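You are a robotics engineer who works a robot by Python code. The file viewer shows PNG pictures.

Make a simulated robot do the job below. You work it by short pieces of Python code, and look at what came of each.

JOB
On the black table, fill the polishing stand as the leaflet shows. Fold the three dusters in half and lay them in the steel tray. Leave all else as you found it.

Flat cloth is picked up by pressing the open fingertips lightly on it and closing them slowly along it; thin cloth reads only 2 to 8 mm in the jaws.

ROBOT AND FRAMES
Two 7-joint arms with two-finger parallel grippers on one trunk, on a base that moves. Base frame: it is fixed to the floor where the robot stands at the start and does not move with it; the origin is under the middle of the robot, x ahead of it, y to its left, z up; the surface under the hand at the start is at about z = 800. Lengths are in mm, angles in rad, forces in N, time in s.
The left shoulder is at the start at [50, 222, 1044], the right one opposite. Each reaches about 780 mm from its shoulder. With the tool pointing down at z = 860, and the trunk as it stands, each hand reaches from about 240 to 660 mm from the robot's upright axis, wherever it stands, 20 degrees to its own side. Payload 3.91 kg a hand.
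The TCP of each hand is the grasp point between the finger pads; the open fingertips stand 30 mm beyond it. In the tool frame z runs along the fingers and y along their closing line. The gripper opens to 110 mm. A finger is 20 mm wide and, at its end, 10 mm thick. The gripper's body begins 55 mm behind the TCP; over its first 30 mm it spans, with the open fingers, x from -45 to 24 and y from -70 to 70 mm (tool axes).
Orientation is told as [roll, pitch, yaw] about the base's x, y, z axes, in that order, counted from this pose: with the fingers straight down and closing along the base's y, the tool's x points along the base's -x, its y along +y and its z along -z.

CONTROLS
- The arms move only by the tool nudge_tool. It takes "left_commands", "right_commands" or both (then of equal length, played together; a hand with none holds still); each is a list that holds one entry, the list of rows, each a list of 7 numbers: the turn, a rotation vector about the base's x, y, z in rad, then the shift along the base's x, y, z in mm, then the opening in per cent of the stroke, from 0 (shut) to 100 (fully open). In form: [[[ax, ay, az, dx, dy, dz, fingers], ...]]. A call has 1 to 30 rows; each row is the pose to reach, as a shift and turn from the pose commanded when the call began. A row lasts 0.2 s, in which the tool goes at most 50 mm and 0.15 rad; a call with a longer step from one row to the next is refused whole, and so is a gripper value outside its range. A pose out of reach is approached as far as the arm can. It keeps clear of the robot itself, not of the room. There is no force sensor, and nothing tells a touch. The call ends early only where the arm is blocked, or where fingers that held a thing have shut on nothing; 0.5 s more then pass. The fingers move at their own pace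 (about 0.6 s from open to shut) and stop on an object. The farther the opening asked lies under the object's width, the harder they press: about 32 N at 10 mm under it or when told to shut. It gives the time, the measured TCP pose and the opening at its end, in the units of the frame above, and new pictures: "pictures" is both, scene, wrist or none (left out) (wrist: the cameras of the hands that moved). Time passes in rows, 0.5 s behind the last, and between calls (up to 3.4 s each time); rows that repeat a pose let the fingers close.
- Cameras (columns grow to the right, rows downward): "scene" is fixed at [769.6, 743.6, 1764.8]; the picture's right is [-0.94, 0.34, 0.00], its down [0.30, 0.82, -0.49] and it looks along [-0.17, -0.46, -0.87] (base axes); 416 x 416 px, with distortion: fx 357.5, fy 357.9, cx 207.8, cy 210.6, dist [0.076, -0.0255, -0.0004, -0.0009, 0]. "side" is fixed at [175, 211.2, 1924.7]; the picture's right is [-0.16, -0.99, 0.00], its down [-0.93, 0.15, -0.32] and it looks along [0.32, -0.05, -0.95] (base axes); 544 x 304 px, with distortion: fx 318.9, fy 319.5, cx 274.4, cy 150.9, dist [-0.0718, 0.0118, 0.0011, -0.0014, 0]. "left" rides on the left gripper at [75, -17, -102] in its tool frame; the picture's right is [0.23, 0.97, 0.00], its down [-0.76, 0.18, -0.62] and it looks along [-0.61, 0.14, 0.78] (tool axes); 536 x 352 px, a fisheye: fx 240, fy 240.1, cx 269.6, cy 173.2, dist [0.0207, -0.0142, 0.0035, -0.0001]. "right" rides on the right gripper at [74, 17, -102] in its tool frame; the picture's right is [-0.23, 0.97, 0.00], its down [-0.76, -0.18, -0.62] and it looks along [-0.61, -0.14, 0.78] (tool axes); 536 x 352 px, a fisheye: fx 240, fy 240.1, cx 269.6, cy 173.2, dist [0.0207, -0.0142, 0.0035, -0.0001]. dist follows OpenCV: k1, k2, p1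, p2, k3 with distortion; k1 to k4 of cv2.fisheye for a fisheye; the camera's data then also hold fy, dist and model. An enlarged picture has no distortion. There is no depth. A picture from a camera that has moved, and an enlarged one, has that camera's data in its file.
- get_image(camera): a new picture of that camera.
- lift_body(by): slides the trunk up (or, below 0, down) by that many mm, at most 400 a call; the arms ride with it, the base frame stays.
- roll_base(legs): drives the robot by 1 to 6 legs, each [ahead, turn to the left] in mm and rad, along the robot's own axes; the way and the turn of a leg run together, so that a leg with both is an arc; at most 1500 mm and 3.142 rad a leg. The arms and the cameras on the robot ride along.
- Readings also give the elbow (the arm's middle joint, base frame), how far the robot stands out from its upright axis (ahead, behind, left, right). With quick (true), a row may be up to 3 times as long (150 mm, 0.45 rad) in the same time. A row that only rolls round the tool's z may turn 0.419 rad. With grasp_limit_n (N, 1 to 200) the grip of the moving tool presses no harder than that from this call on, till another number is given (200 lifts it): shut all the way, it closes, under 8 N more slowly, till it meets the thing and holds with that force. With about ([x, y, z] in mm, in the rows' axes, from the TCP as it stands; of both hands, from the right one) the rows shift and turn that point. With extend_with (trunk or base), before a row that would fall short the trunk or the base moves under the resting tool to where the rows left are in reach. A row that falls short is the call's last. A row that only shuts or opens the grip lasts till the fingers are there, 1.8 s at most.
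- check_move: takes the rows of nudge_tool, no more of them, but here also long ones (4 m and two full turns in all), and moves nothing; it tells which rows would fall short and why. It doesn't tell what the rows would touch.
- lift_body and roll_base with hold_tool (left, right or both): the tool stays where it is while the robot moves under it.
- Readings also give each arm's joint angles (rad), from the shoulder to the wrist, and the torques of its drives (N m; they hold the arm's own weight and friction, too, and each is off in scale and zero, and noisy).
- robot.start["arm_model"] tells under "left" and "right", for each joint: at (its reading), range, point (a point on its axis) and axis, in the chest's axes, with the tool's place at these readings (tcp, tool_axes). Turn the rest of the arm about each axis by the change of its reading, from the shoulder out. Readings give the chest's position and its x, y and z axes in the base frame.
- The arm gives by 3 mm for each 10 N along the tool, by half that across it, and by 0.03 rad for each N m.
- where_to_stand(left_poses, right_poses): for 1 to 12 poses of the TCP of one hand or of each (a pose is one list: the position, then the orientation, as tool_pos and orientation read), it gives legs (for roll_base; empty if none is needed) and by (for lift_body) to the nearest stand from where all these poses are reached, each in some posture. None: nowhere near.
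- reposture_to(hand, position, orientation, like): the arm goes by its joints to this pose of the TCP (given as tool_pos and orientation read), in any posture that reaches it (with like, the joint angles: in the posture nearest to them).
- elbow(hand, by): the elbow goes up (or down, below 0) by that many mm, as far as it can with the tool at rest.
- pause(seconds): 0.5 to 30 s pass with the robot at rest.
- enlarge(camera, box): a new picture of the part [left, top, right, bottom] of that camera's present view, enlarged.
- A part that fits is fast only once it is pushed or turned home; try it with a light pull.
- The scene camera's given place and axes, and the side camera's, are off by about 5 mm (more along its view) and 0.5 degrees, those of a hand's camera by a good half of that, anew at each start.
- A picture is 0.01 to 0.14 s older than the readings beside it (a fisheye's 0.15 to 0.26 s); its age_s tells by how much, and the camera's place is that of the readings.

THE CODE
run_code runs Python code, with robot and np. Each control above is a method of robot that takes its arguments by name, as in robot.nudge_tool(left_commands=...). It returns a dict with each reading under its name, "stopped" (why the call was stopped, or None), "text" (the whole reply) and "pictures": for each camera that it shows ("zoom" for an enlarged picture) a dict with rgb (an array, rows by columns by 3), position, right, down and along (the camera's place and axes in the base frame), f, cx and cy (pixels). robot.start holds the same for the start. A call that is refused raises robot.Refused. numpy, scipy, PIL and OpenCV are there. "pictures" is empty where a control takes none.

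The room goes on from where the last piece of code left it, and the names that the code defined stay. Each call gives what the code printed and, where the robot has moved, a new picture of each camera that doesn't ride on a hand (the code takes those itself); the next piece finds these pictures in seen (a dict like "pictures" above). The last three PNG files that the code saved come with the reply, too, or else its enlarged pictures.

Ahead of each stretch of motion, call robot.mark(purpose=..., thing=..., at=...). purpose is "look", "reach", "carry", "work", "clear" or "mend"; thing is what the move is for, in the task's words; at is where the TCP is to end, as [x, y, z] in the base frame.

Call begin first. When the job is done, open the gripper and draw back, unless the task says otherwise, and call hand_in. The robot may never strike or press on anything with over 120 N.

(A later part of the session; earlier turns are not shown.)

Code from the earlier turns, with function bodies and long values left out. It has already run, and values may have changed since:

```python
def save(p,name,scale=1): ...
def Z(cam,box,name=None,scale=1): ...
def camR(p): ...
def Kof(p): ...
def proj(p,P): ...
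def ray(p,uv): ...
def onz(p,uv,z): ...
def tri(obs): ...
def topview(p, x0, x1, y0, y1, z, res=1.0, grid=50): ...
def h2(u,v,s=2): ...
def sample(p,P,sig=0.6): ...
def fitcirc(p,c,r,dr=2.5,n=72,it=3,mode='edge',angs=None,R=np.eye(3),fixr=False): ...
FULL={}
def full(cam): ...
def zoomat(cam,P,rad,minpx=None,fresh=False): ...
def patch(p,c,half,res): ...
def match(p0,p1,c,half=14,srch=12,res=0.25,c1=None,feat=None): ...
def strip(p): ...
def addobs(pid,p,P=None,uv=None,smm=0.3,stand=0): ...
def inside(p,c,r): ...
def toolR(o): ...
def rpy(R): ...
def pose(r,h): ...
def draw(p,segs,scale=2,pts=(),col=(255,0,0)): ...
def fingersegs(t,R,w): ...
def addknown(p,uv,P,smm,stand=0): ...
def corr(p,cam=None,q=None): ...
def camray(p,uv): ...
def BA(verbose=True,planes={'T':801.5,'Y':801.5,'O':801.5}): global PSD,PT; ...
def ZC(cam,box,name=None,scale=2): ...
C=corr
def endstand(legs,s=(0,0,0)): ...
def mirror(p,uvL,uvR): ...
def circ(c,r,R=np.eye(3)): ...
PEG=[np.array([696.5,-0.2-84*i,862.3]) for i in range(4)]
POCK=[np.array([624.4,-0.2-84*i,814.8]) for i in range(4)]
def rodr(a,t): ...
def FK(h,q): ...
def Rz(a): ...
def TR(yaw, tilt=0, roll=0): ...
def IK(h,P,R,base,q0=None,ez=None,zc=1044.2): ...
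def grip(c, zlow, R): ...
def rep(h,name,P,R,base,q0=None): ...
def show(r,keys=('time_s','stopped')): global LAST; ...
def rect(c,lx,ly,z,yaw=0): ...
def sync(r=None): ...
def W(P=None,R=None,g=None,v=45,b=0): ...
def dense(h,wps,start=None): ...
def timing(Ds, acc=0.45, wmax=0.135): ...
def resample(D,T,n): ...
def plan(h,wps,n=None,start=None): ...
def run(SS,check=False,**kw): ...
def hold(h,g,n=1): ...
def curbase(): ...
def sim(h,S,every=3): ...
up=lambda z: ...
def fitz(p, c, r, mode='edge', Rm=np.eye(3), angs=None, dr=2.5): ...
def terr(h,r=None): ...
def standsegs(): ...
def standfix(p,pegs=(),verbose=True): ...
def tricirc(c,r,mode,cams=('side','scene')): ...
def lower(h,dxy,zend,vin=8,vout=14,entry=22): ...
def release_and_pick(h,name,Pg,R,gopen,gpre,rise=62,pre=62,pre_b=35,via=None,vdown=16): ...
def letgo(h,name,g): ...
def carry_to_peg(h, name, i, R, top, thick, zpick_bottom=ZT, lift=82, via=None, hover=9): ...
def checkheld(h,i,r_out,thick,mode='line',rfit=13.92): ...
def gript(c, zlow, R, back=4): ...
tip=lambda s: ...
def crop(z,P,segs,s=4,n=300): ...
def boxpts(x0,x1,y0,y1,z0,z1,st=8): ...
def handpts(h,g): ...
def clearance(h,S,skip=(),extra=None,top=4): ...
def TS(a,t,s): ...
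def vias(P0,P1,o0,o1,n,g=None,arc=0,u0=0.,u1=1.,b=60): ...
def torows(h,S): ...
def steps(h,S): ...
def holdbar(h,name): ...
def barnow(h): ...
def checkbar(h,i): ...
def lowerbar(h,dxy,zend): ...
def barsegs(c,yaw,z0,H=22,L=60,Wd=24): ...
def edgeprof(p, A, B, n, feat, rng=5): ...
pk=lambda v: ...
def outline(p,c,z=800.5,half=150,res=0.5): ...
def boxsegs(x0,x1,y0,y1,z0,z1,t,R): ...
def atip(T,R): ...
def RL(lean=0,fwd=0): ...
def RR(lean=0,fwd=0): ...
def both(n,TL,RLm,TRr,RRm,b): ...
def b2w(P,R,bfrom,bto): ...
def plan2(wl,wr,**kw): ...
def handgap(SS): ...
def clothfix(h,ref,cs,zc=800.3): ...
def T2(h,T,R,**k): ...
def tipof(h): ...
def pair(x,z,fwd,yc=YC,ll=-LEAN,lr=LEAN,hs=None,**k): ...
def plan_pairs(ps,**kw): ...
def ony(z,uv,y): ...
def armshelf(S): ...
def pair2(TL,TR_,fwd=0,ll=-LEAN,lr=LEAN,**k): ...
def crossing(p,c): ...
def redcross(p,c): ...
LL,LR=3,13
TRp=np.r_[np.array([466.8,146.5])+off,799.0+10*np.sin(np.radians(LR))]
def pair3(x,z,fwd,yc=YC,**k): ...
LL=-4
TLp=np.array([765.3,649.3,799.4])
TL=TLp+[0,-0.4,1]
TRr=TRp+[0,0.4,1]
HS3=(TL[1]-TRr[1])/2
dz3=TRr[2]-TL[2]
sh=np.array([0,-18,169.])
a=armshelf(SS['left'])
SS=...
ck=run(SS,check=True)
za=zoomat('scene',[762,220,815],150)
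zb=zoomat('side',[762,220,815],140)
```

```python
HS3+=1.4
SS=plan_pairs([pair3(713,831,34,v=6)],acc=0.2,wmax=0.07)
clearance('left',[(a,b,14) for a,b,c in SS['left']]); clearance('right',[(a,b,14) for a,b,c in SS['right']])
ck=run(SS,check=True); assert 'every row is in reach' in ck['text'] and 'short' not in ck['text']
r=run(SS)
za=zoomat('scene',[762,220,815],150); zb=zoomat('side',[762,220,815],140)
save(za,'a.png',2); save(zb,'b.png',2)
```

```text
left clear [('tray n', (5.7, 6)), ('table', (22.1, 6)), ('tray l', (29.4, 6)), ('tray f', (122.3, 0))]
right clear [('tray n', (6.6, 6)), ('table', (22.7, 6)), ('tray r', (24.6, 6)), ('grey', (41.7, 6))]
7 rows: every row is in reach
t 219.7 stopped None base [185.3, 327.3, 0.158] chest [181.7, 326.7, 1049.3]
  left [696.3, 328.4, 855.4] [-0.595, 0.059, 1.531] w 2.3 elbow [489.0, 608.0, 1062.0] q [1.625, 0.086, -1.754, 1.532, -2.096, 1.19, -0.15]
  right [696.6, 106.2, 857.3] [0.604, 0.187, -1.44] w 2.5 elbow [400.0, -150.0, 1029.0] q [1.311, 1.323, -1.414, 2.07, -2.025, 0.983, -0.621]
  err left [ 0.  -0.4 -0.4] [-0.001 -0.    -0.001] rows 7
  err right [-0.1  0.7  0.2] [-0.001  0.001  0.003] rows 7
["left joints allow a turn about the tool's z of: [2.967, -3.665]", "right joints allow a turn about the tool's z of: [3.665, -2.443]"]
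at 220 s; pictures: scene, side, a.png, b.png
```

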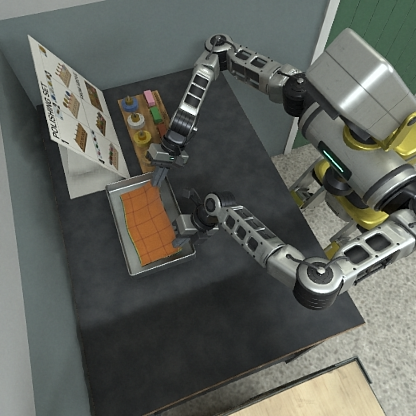

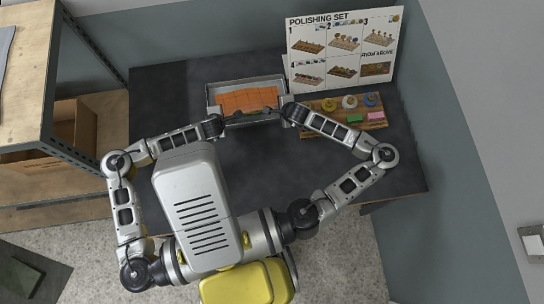

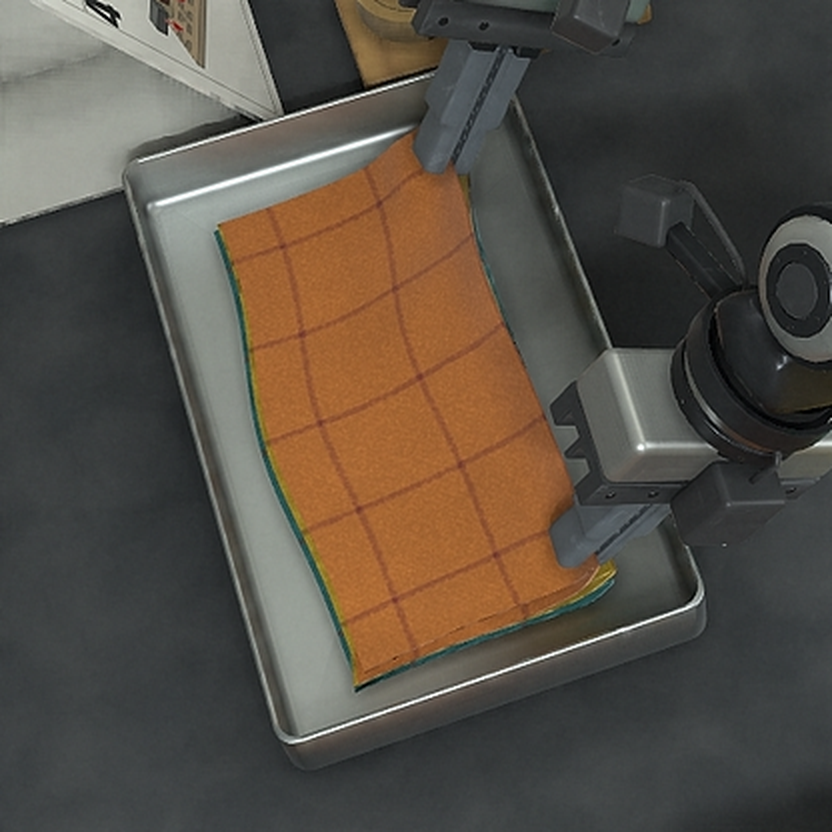

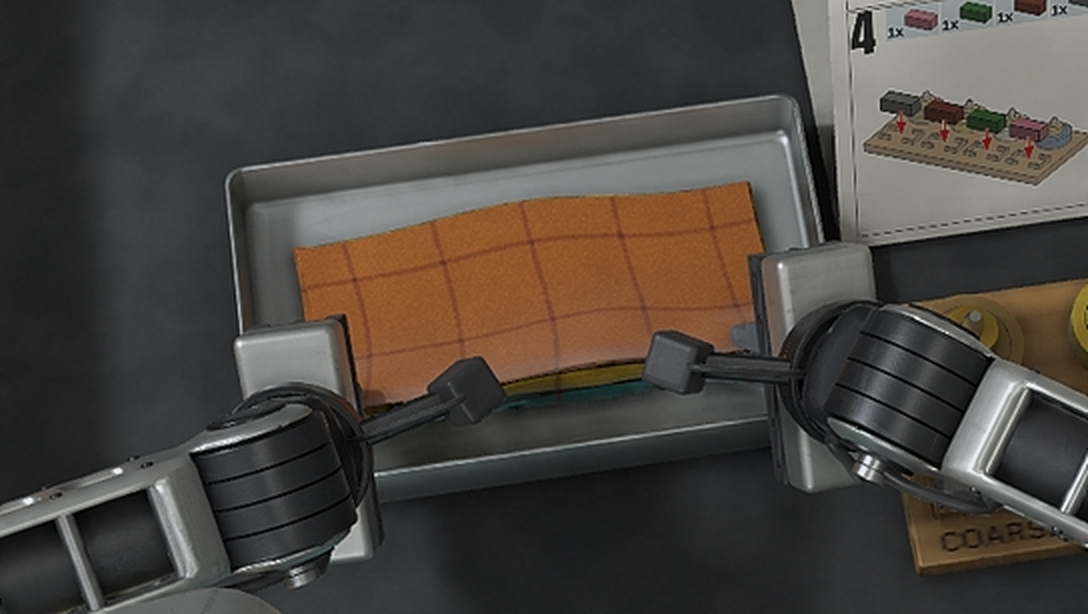

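```python
robot.mark(purpose='clear',thing='orange duster',at=[540,95,990])
r=run({h:hold(h,14) for h in('left','right')})
SS=plan_pairs([pair3(698,857,34,v=12,b=5),pair3(668,908,30,v=26,b=25),pair(550,960,5,hs=125,g=110,v=40)],acc=0.3)
print([tip(s) for s in SS['left']],handgap(SS),armshelf(SS['left'])); clearance('left',SS['left']); clearance('right',SS['right'])
ck=run(SS,check=True); assert 'every row is in reach' in ck['text'] and 'short' not in ck['text']
r=run(SS)
za=zoomat('scene',[762,220,815],150); zb=zoomat('side',[762,220,815],140)
save(za,'a.png',2); save(zb,'b.png',2)
full('left');full('right'); save(np.hstack([FULL['left']['rgb'],FULL['right']['rgb']]),'c.png',1.5)
```

```text
t 220.4 stopped None base [185.3, 327.3, 0.158] chest [181.7, 326.8, 1049.3]
  left [696.4, 328.5, 855.4] [-0.595, 0.058, 1.531] w 14.4 elbow [489.0, 608.0, 1062.0] q [1.625, 0.086, -1.754, 1.532, -2.094, 1.19, -0.15]
  right [697.0, 105.2, 857.3] [0.602, 0.187, -1.442] w 13.5 elbow [400.0, -151.0, 1029.0] q [1.309, 1.325, -1.414, 2.068, -2.023, 0.981, -0.625]
  err left [ 0.1 -0.3 -0.4] [-0.    -0.    -0.001] rows 1
  err right [ 0.3 -0.3  0.2] [-0.001  0.003  0.001] rows 1
["left joints allow a turn about the tool's z of: [2.967, -3.665]", "right joints allow a turn about the tool's z of: [3.665, -2.443]"]
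[[708, 327, 839], [703, 327, 849], [695, 327, 862], [683, 327, 882], [666, 328, 904], [636, 332, 922], [603, 337, 936], [575, 341, 948], [558, 343, 956], [550, 344, 960]] [44, 44, 44, 44, 44, 47, 51, 54, 56, 57] [84, 82, 80, 79, 77, 75, 72, 70, 69, 69]
left clear [('tray n', (6.2, 0)), ('table', (30.0, 0)), ('tray l', (30.0, 0)), ('tray f', (130.4, 0))]
right clear [('tray n', (7.2, 0)), ('tray r', (26.7, 0)), ('table', (30.6, 0)), ('grey', (45.9, 0))]
10 rows: every row is in reach
t 222.9 stopped None base [185.3, 327.3, 0.158] chest [181.8, 326.8, 1049.3]
  left [547.7, 346.7, 989.7] [-0.085, 0.072, 1.569] w 110.0 elbow [471.0, 638.0, 1127.0] q [1.826, 0.195, -1.408, 1.738, -1.361, 1.648, -0.152]
  right [547.0, 92.0, 990.0] [0.092, 0.064, -1.562] w 109.6 elbow [399.0, -151.0, 1064.0] q [1.641, 1.326, -1.129, 2.224, -1.286, 1.859, -0.466]
  err left [ 0.3  0.1 -0.1] [-0.002  0.002  0.004] rows 10
  err right [-0.4 -0.4  0.2] [-0.006 -0.005  0.002] rows 10
["left joints allow a turn about the tool's z of: [2.793, -4.014]", "right joints allow a turn about the tool's z of: [3.491, -2.443]"]
at 223 s; pictures: scene, side, a.png, b.png, c.png
```

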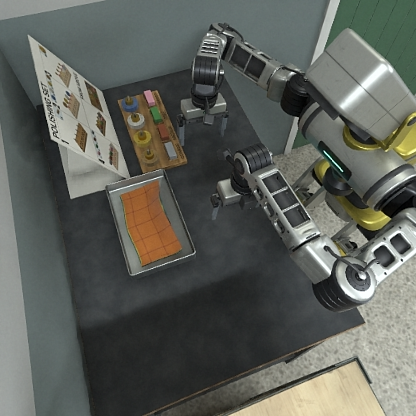

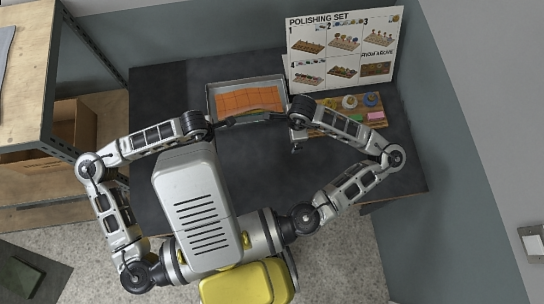

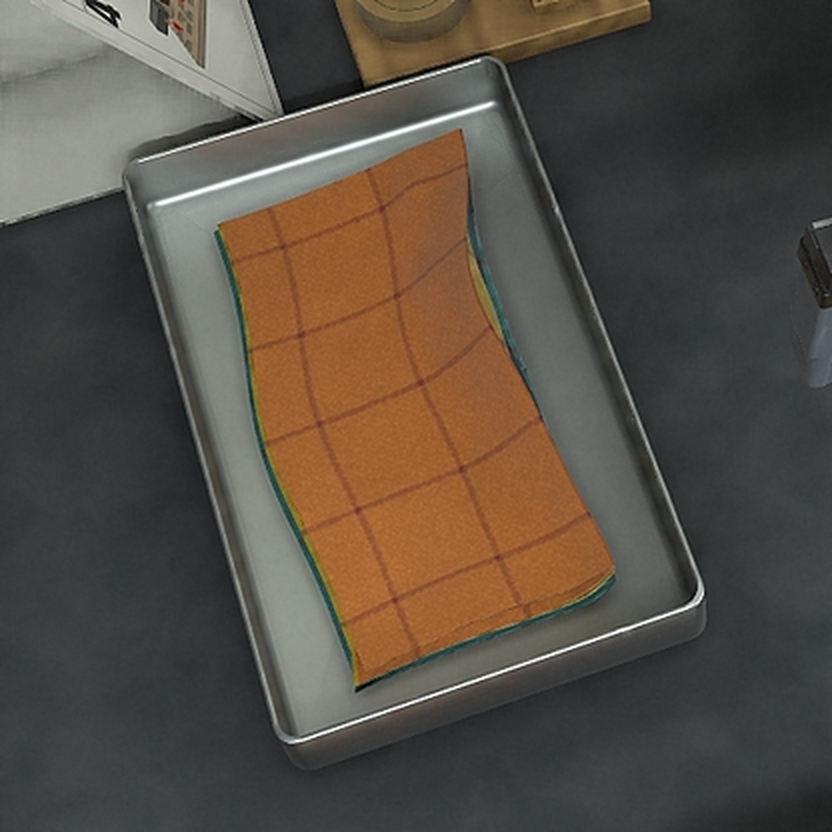

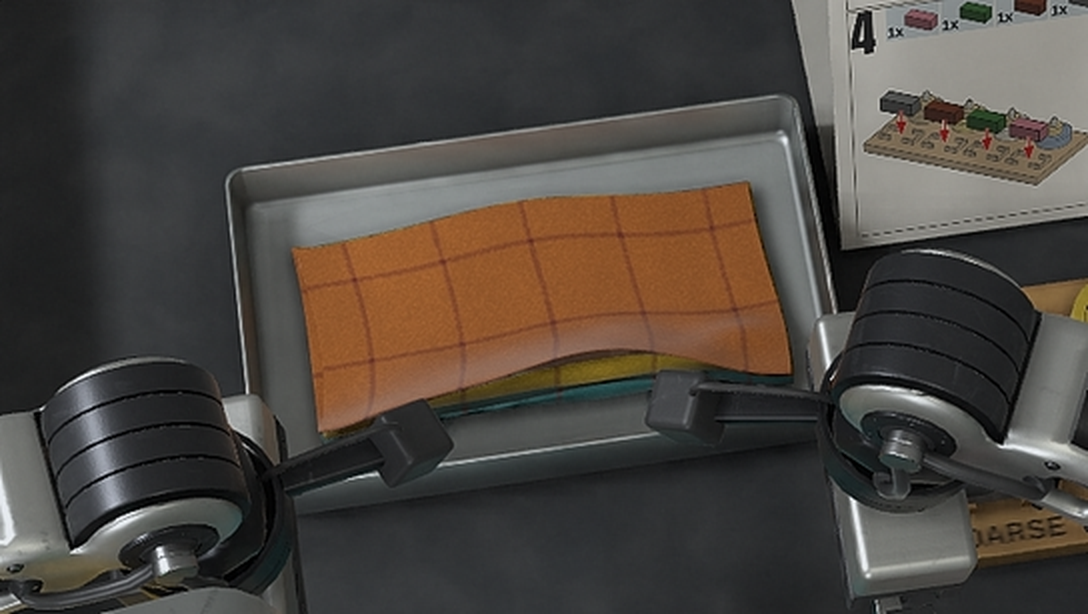

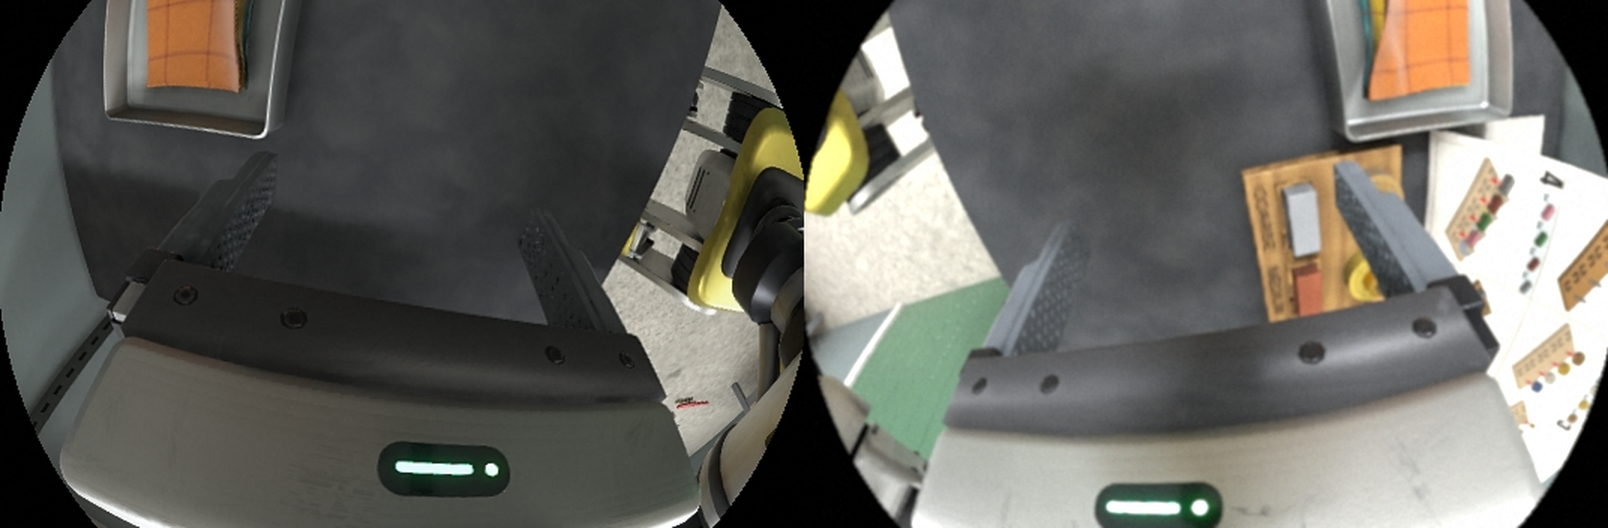

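```python
z1_=zoomat('scene',[720,200,825],70); z2_=zoomat('side',[720,200,825],70)
for a,b in (((491,327),(555,352)),((467,237),(649,352)),((541,418),(463,387)),((461,129),(791,374)),((614,572),(319,431)),((420,383),(553,324)),((398,296),(645,315)),((320,424),(532,241))):
    X,e=tri([(C(za),h2(*a)),(C(zb),h2(*b))]); print(X.round(1),e)
zL=ZC('left',[60,0,220,90]); zR=ZC('right',[330,0,500,100])
save(np.hstack([zL['rgb'],zR['rgb']]),'a.png',1.5)
save(z2_,'b.png',2); 
zs=zoomat('scene',[660,-125,830],150)
segs=[]
for X in PEG: segs+=[circ([X[0],X[1],846.8],14),circ([X[0],X[1],832.8],29)]
for X in POCK: segs+=[rect(X,24,60,837.3)]
save(draw(C(zs),segs),'c.png')
```

```text
[717.2 215.1 845.1] [1.5, 1.5]
[712.4 165.8 843.2] [0.52, 0.52]
[708.9 264.2 838.1] [0.82, 0.82]
[696.7  93.8 825.2] [0.05, 0.05]
[700.9 341.6 826.9] [0.98, 0.98]
[753.6 212.9 808.8] [0.28, 0.28]
[750.8 163.8 808.9] [0.18, 0.18]
[803.1 218.1 810.9] [0.46, 0.46]
at 223 s; pictures: a.png, b.png, c.png
```

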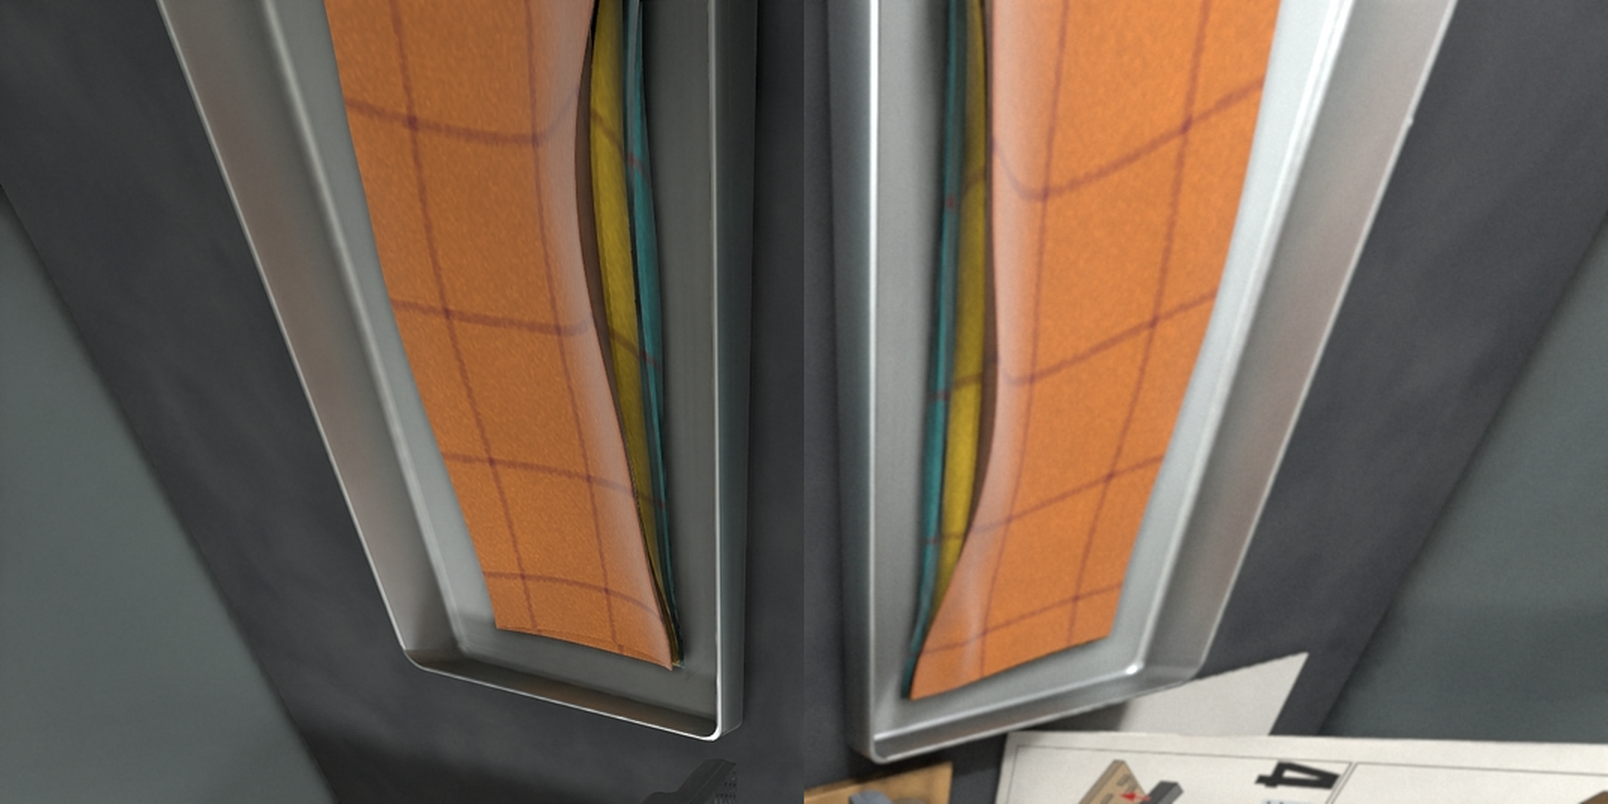

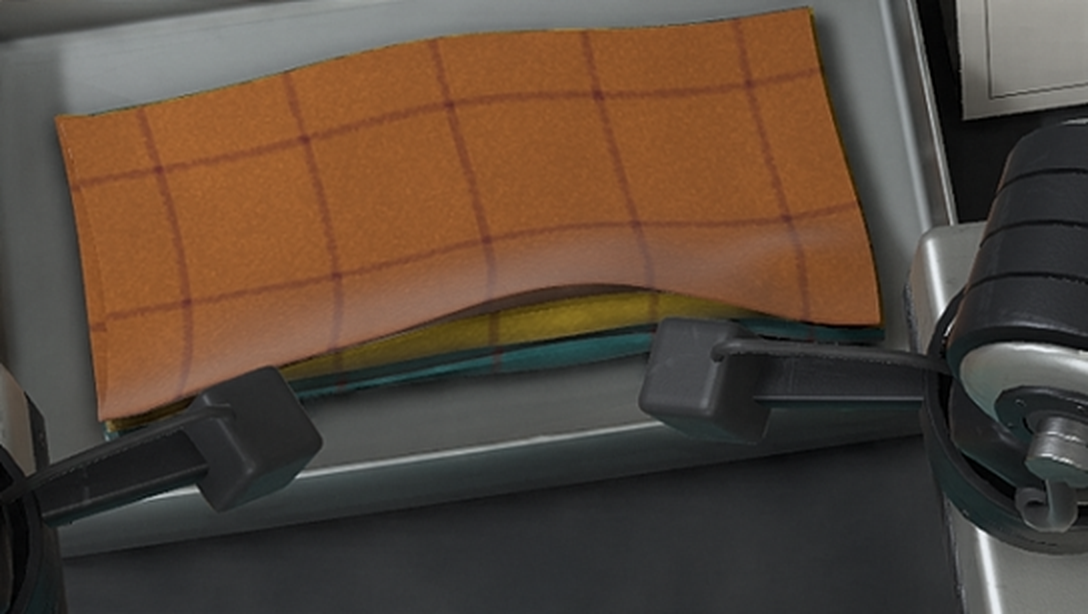

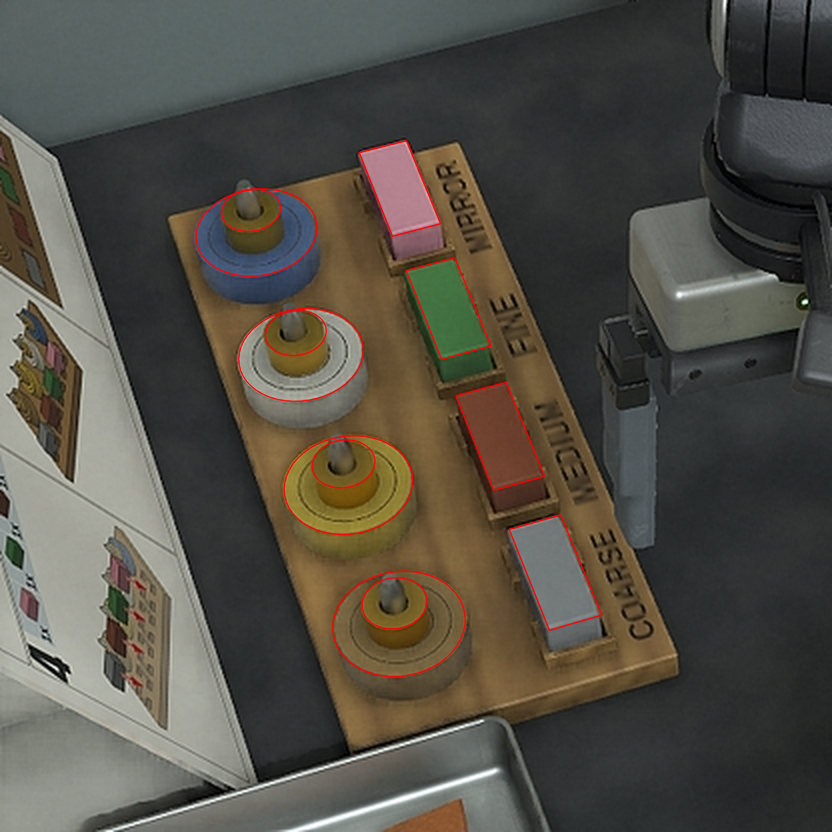

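```python
f=lambda u,v:h2(u,v,1.5)
for n,a,b in (('teal mid',(636,163),(942-804,397)),('teal 265',(650,361),(951-804,202)),('teal 165',(0,0),(935-804,540))):
    if a[0]: print(n,tri([(C(zL),f(*a)),(C(zR),f(*b))]))
print('teal mid side+L',tri([(C(zL),f(636,163)),(C(z2_),h2(498,356))]))
print('yellow mid side+L',tri([(C(zL),f(592,108)),(C(z2_),h2(496,312))]))
print('orange mid side+L',tri([(C(zL),f(578,100)),(C(z2_),h2(492,296))]))
zL2=zoomat('left',[715,220,825],35); zR2=zoomat('right',[715,200,825],35)
save(np.hstack([zL2['rgb'],zR2['rgb']]),'a.png',1.5)
zS=zoomat('side',[715,200,825],30); save(zS,'b.png',2)
```

```text
teal mid (array([665.89595906, 198.64823114, 892.89343774]), [0.94, 0.94])
teal 265 (array([665.46092137, 235.64138179, 892.03426093]), [0.71, 0.71])
teal mid side+L (array([650.04165081, 213.5691272 , 929.16045583]), [3.97, 3.97])
yellow mid side+L (array([658.01838194, 211.57710612, 935.89016448]), [6.32, 6.32])
orange mid side+L (array([661.67085352, 211.68413874, 936.65296167]), [7.39, 7.39])
Traceback (most recent call last):
  File "code94", line 8, in <module>
    zL2=zoomat('left',[715,220,825],35); zR2=zoomat('right',[715,200,825],35)
  File "code10", line 15, in zoomat
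    z=robot.enlarge(camera=cam,box=[int(round(b)) for b in box])['pictures']['zoom']; z['cam']=cam
      ~~~~~~~~~~~~~^^^^^^^^^^^^^^^^^^^^^^^^^^^^^^^^^^^^^^^^^^^^^
Refused: -5 is not a number from 0 to 352
at 223 s; pictures: none, as the robot has not moved
```

```python
from PIL import Image
import numpy as np
r=robot.get_image(camera="scene"); a=r["pictures"]["scene"]
r2=robot.get_image(camera="side"); b=r2["pictures"]["side"]
def pj(c,P):
    d=np.array(P,float)-np.array(c["position"],float)
    z=d@np.array(c["along"]); return c["cx"]+c["f"]*(d@np.array(c["right"]))/z, c["cy"]+c["f"]*(d@np.array(c["down"]))/z
u,v=pj(a,(762,220,820)); print(u,v)
h,w=a["rgb"].shape[:2]
box=[int(max(0,u-75)),int(max(0,v-75)),int(min(w,u+75)),int(min(h,v+75))]
z1=robot.enlarge(camera="scene",box=box)["pictures"]["zoom"]
Image.fromarray(np.uint8(z1["rgb"])).save("fin_tray.png")
Image.fromarray(np.uint8(a["rgb"])).resize((832,832),Image.LANCZOS).save("fin_scene.png")
Image.fromarray(np.uint8(b["rgb"])).resize((1088,608),Image.LANCZOS).save("fin_side.png")
print(r2["text"][:1200])
```

```text
150.42116797828191 219.81633897293366
taken
at 223 s; pictures: fin_tray.png, fin_scene.png, fin_side.png
```

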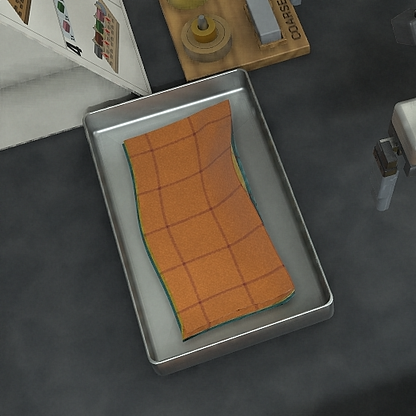

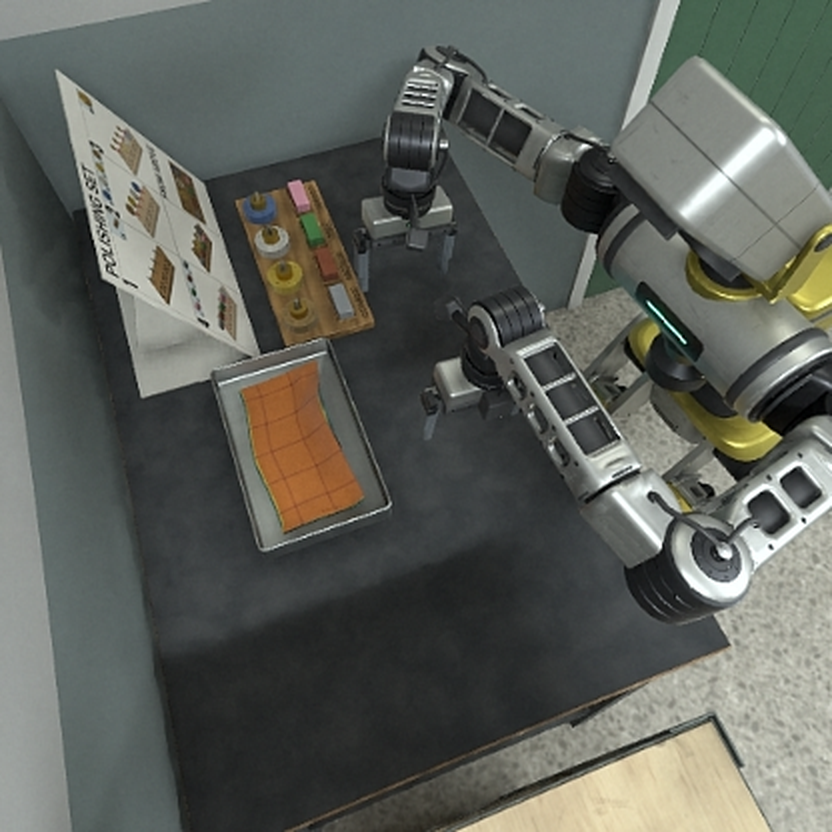

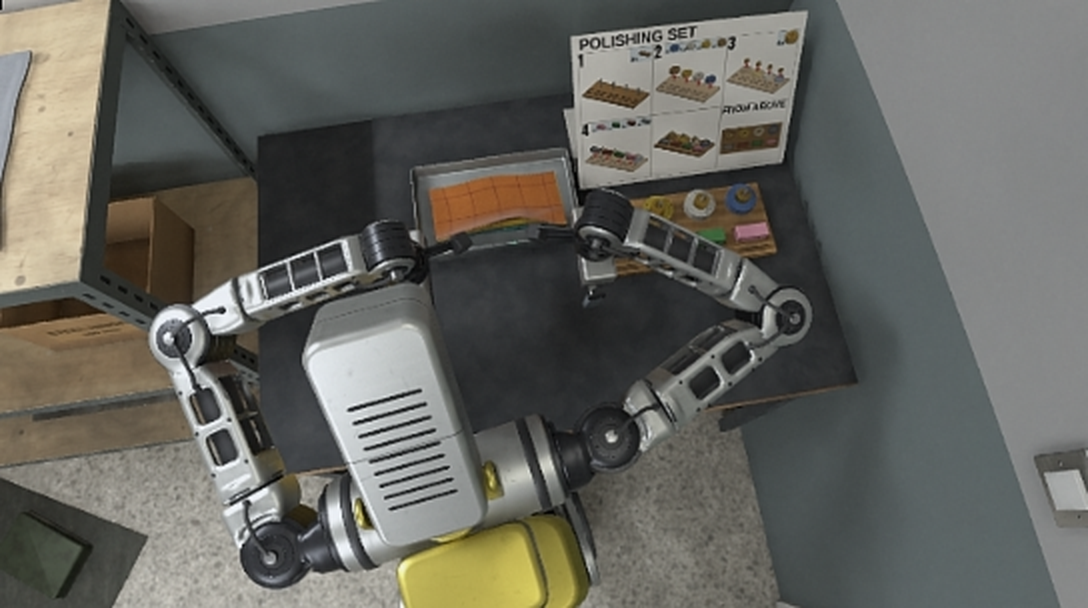

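Request:
hand_in()

```text
Handed in.
```

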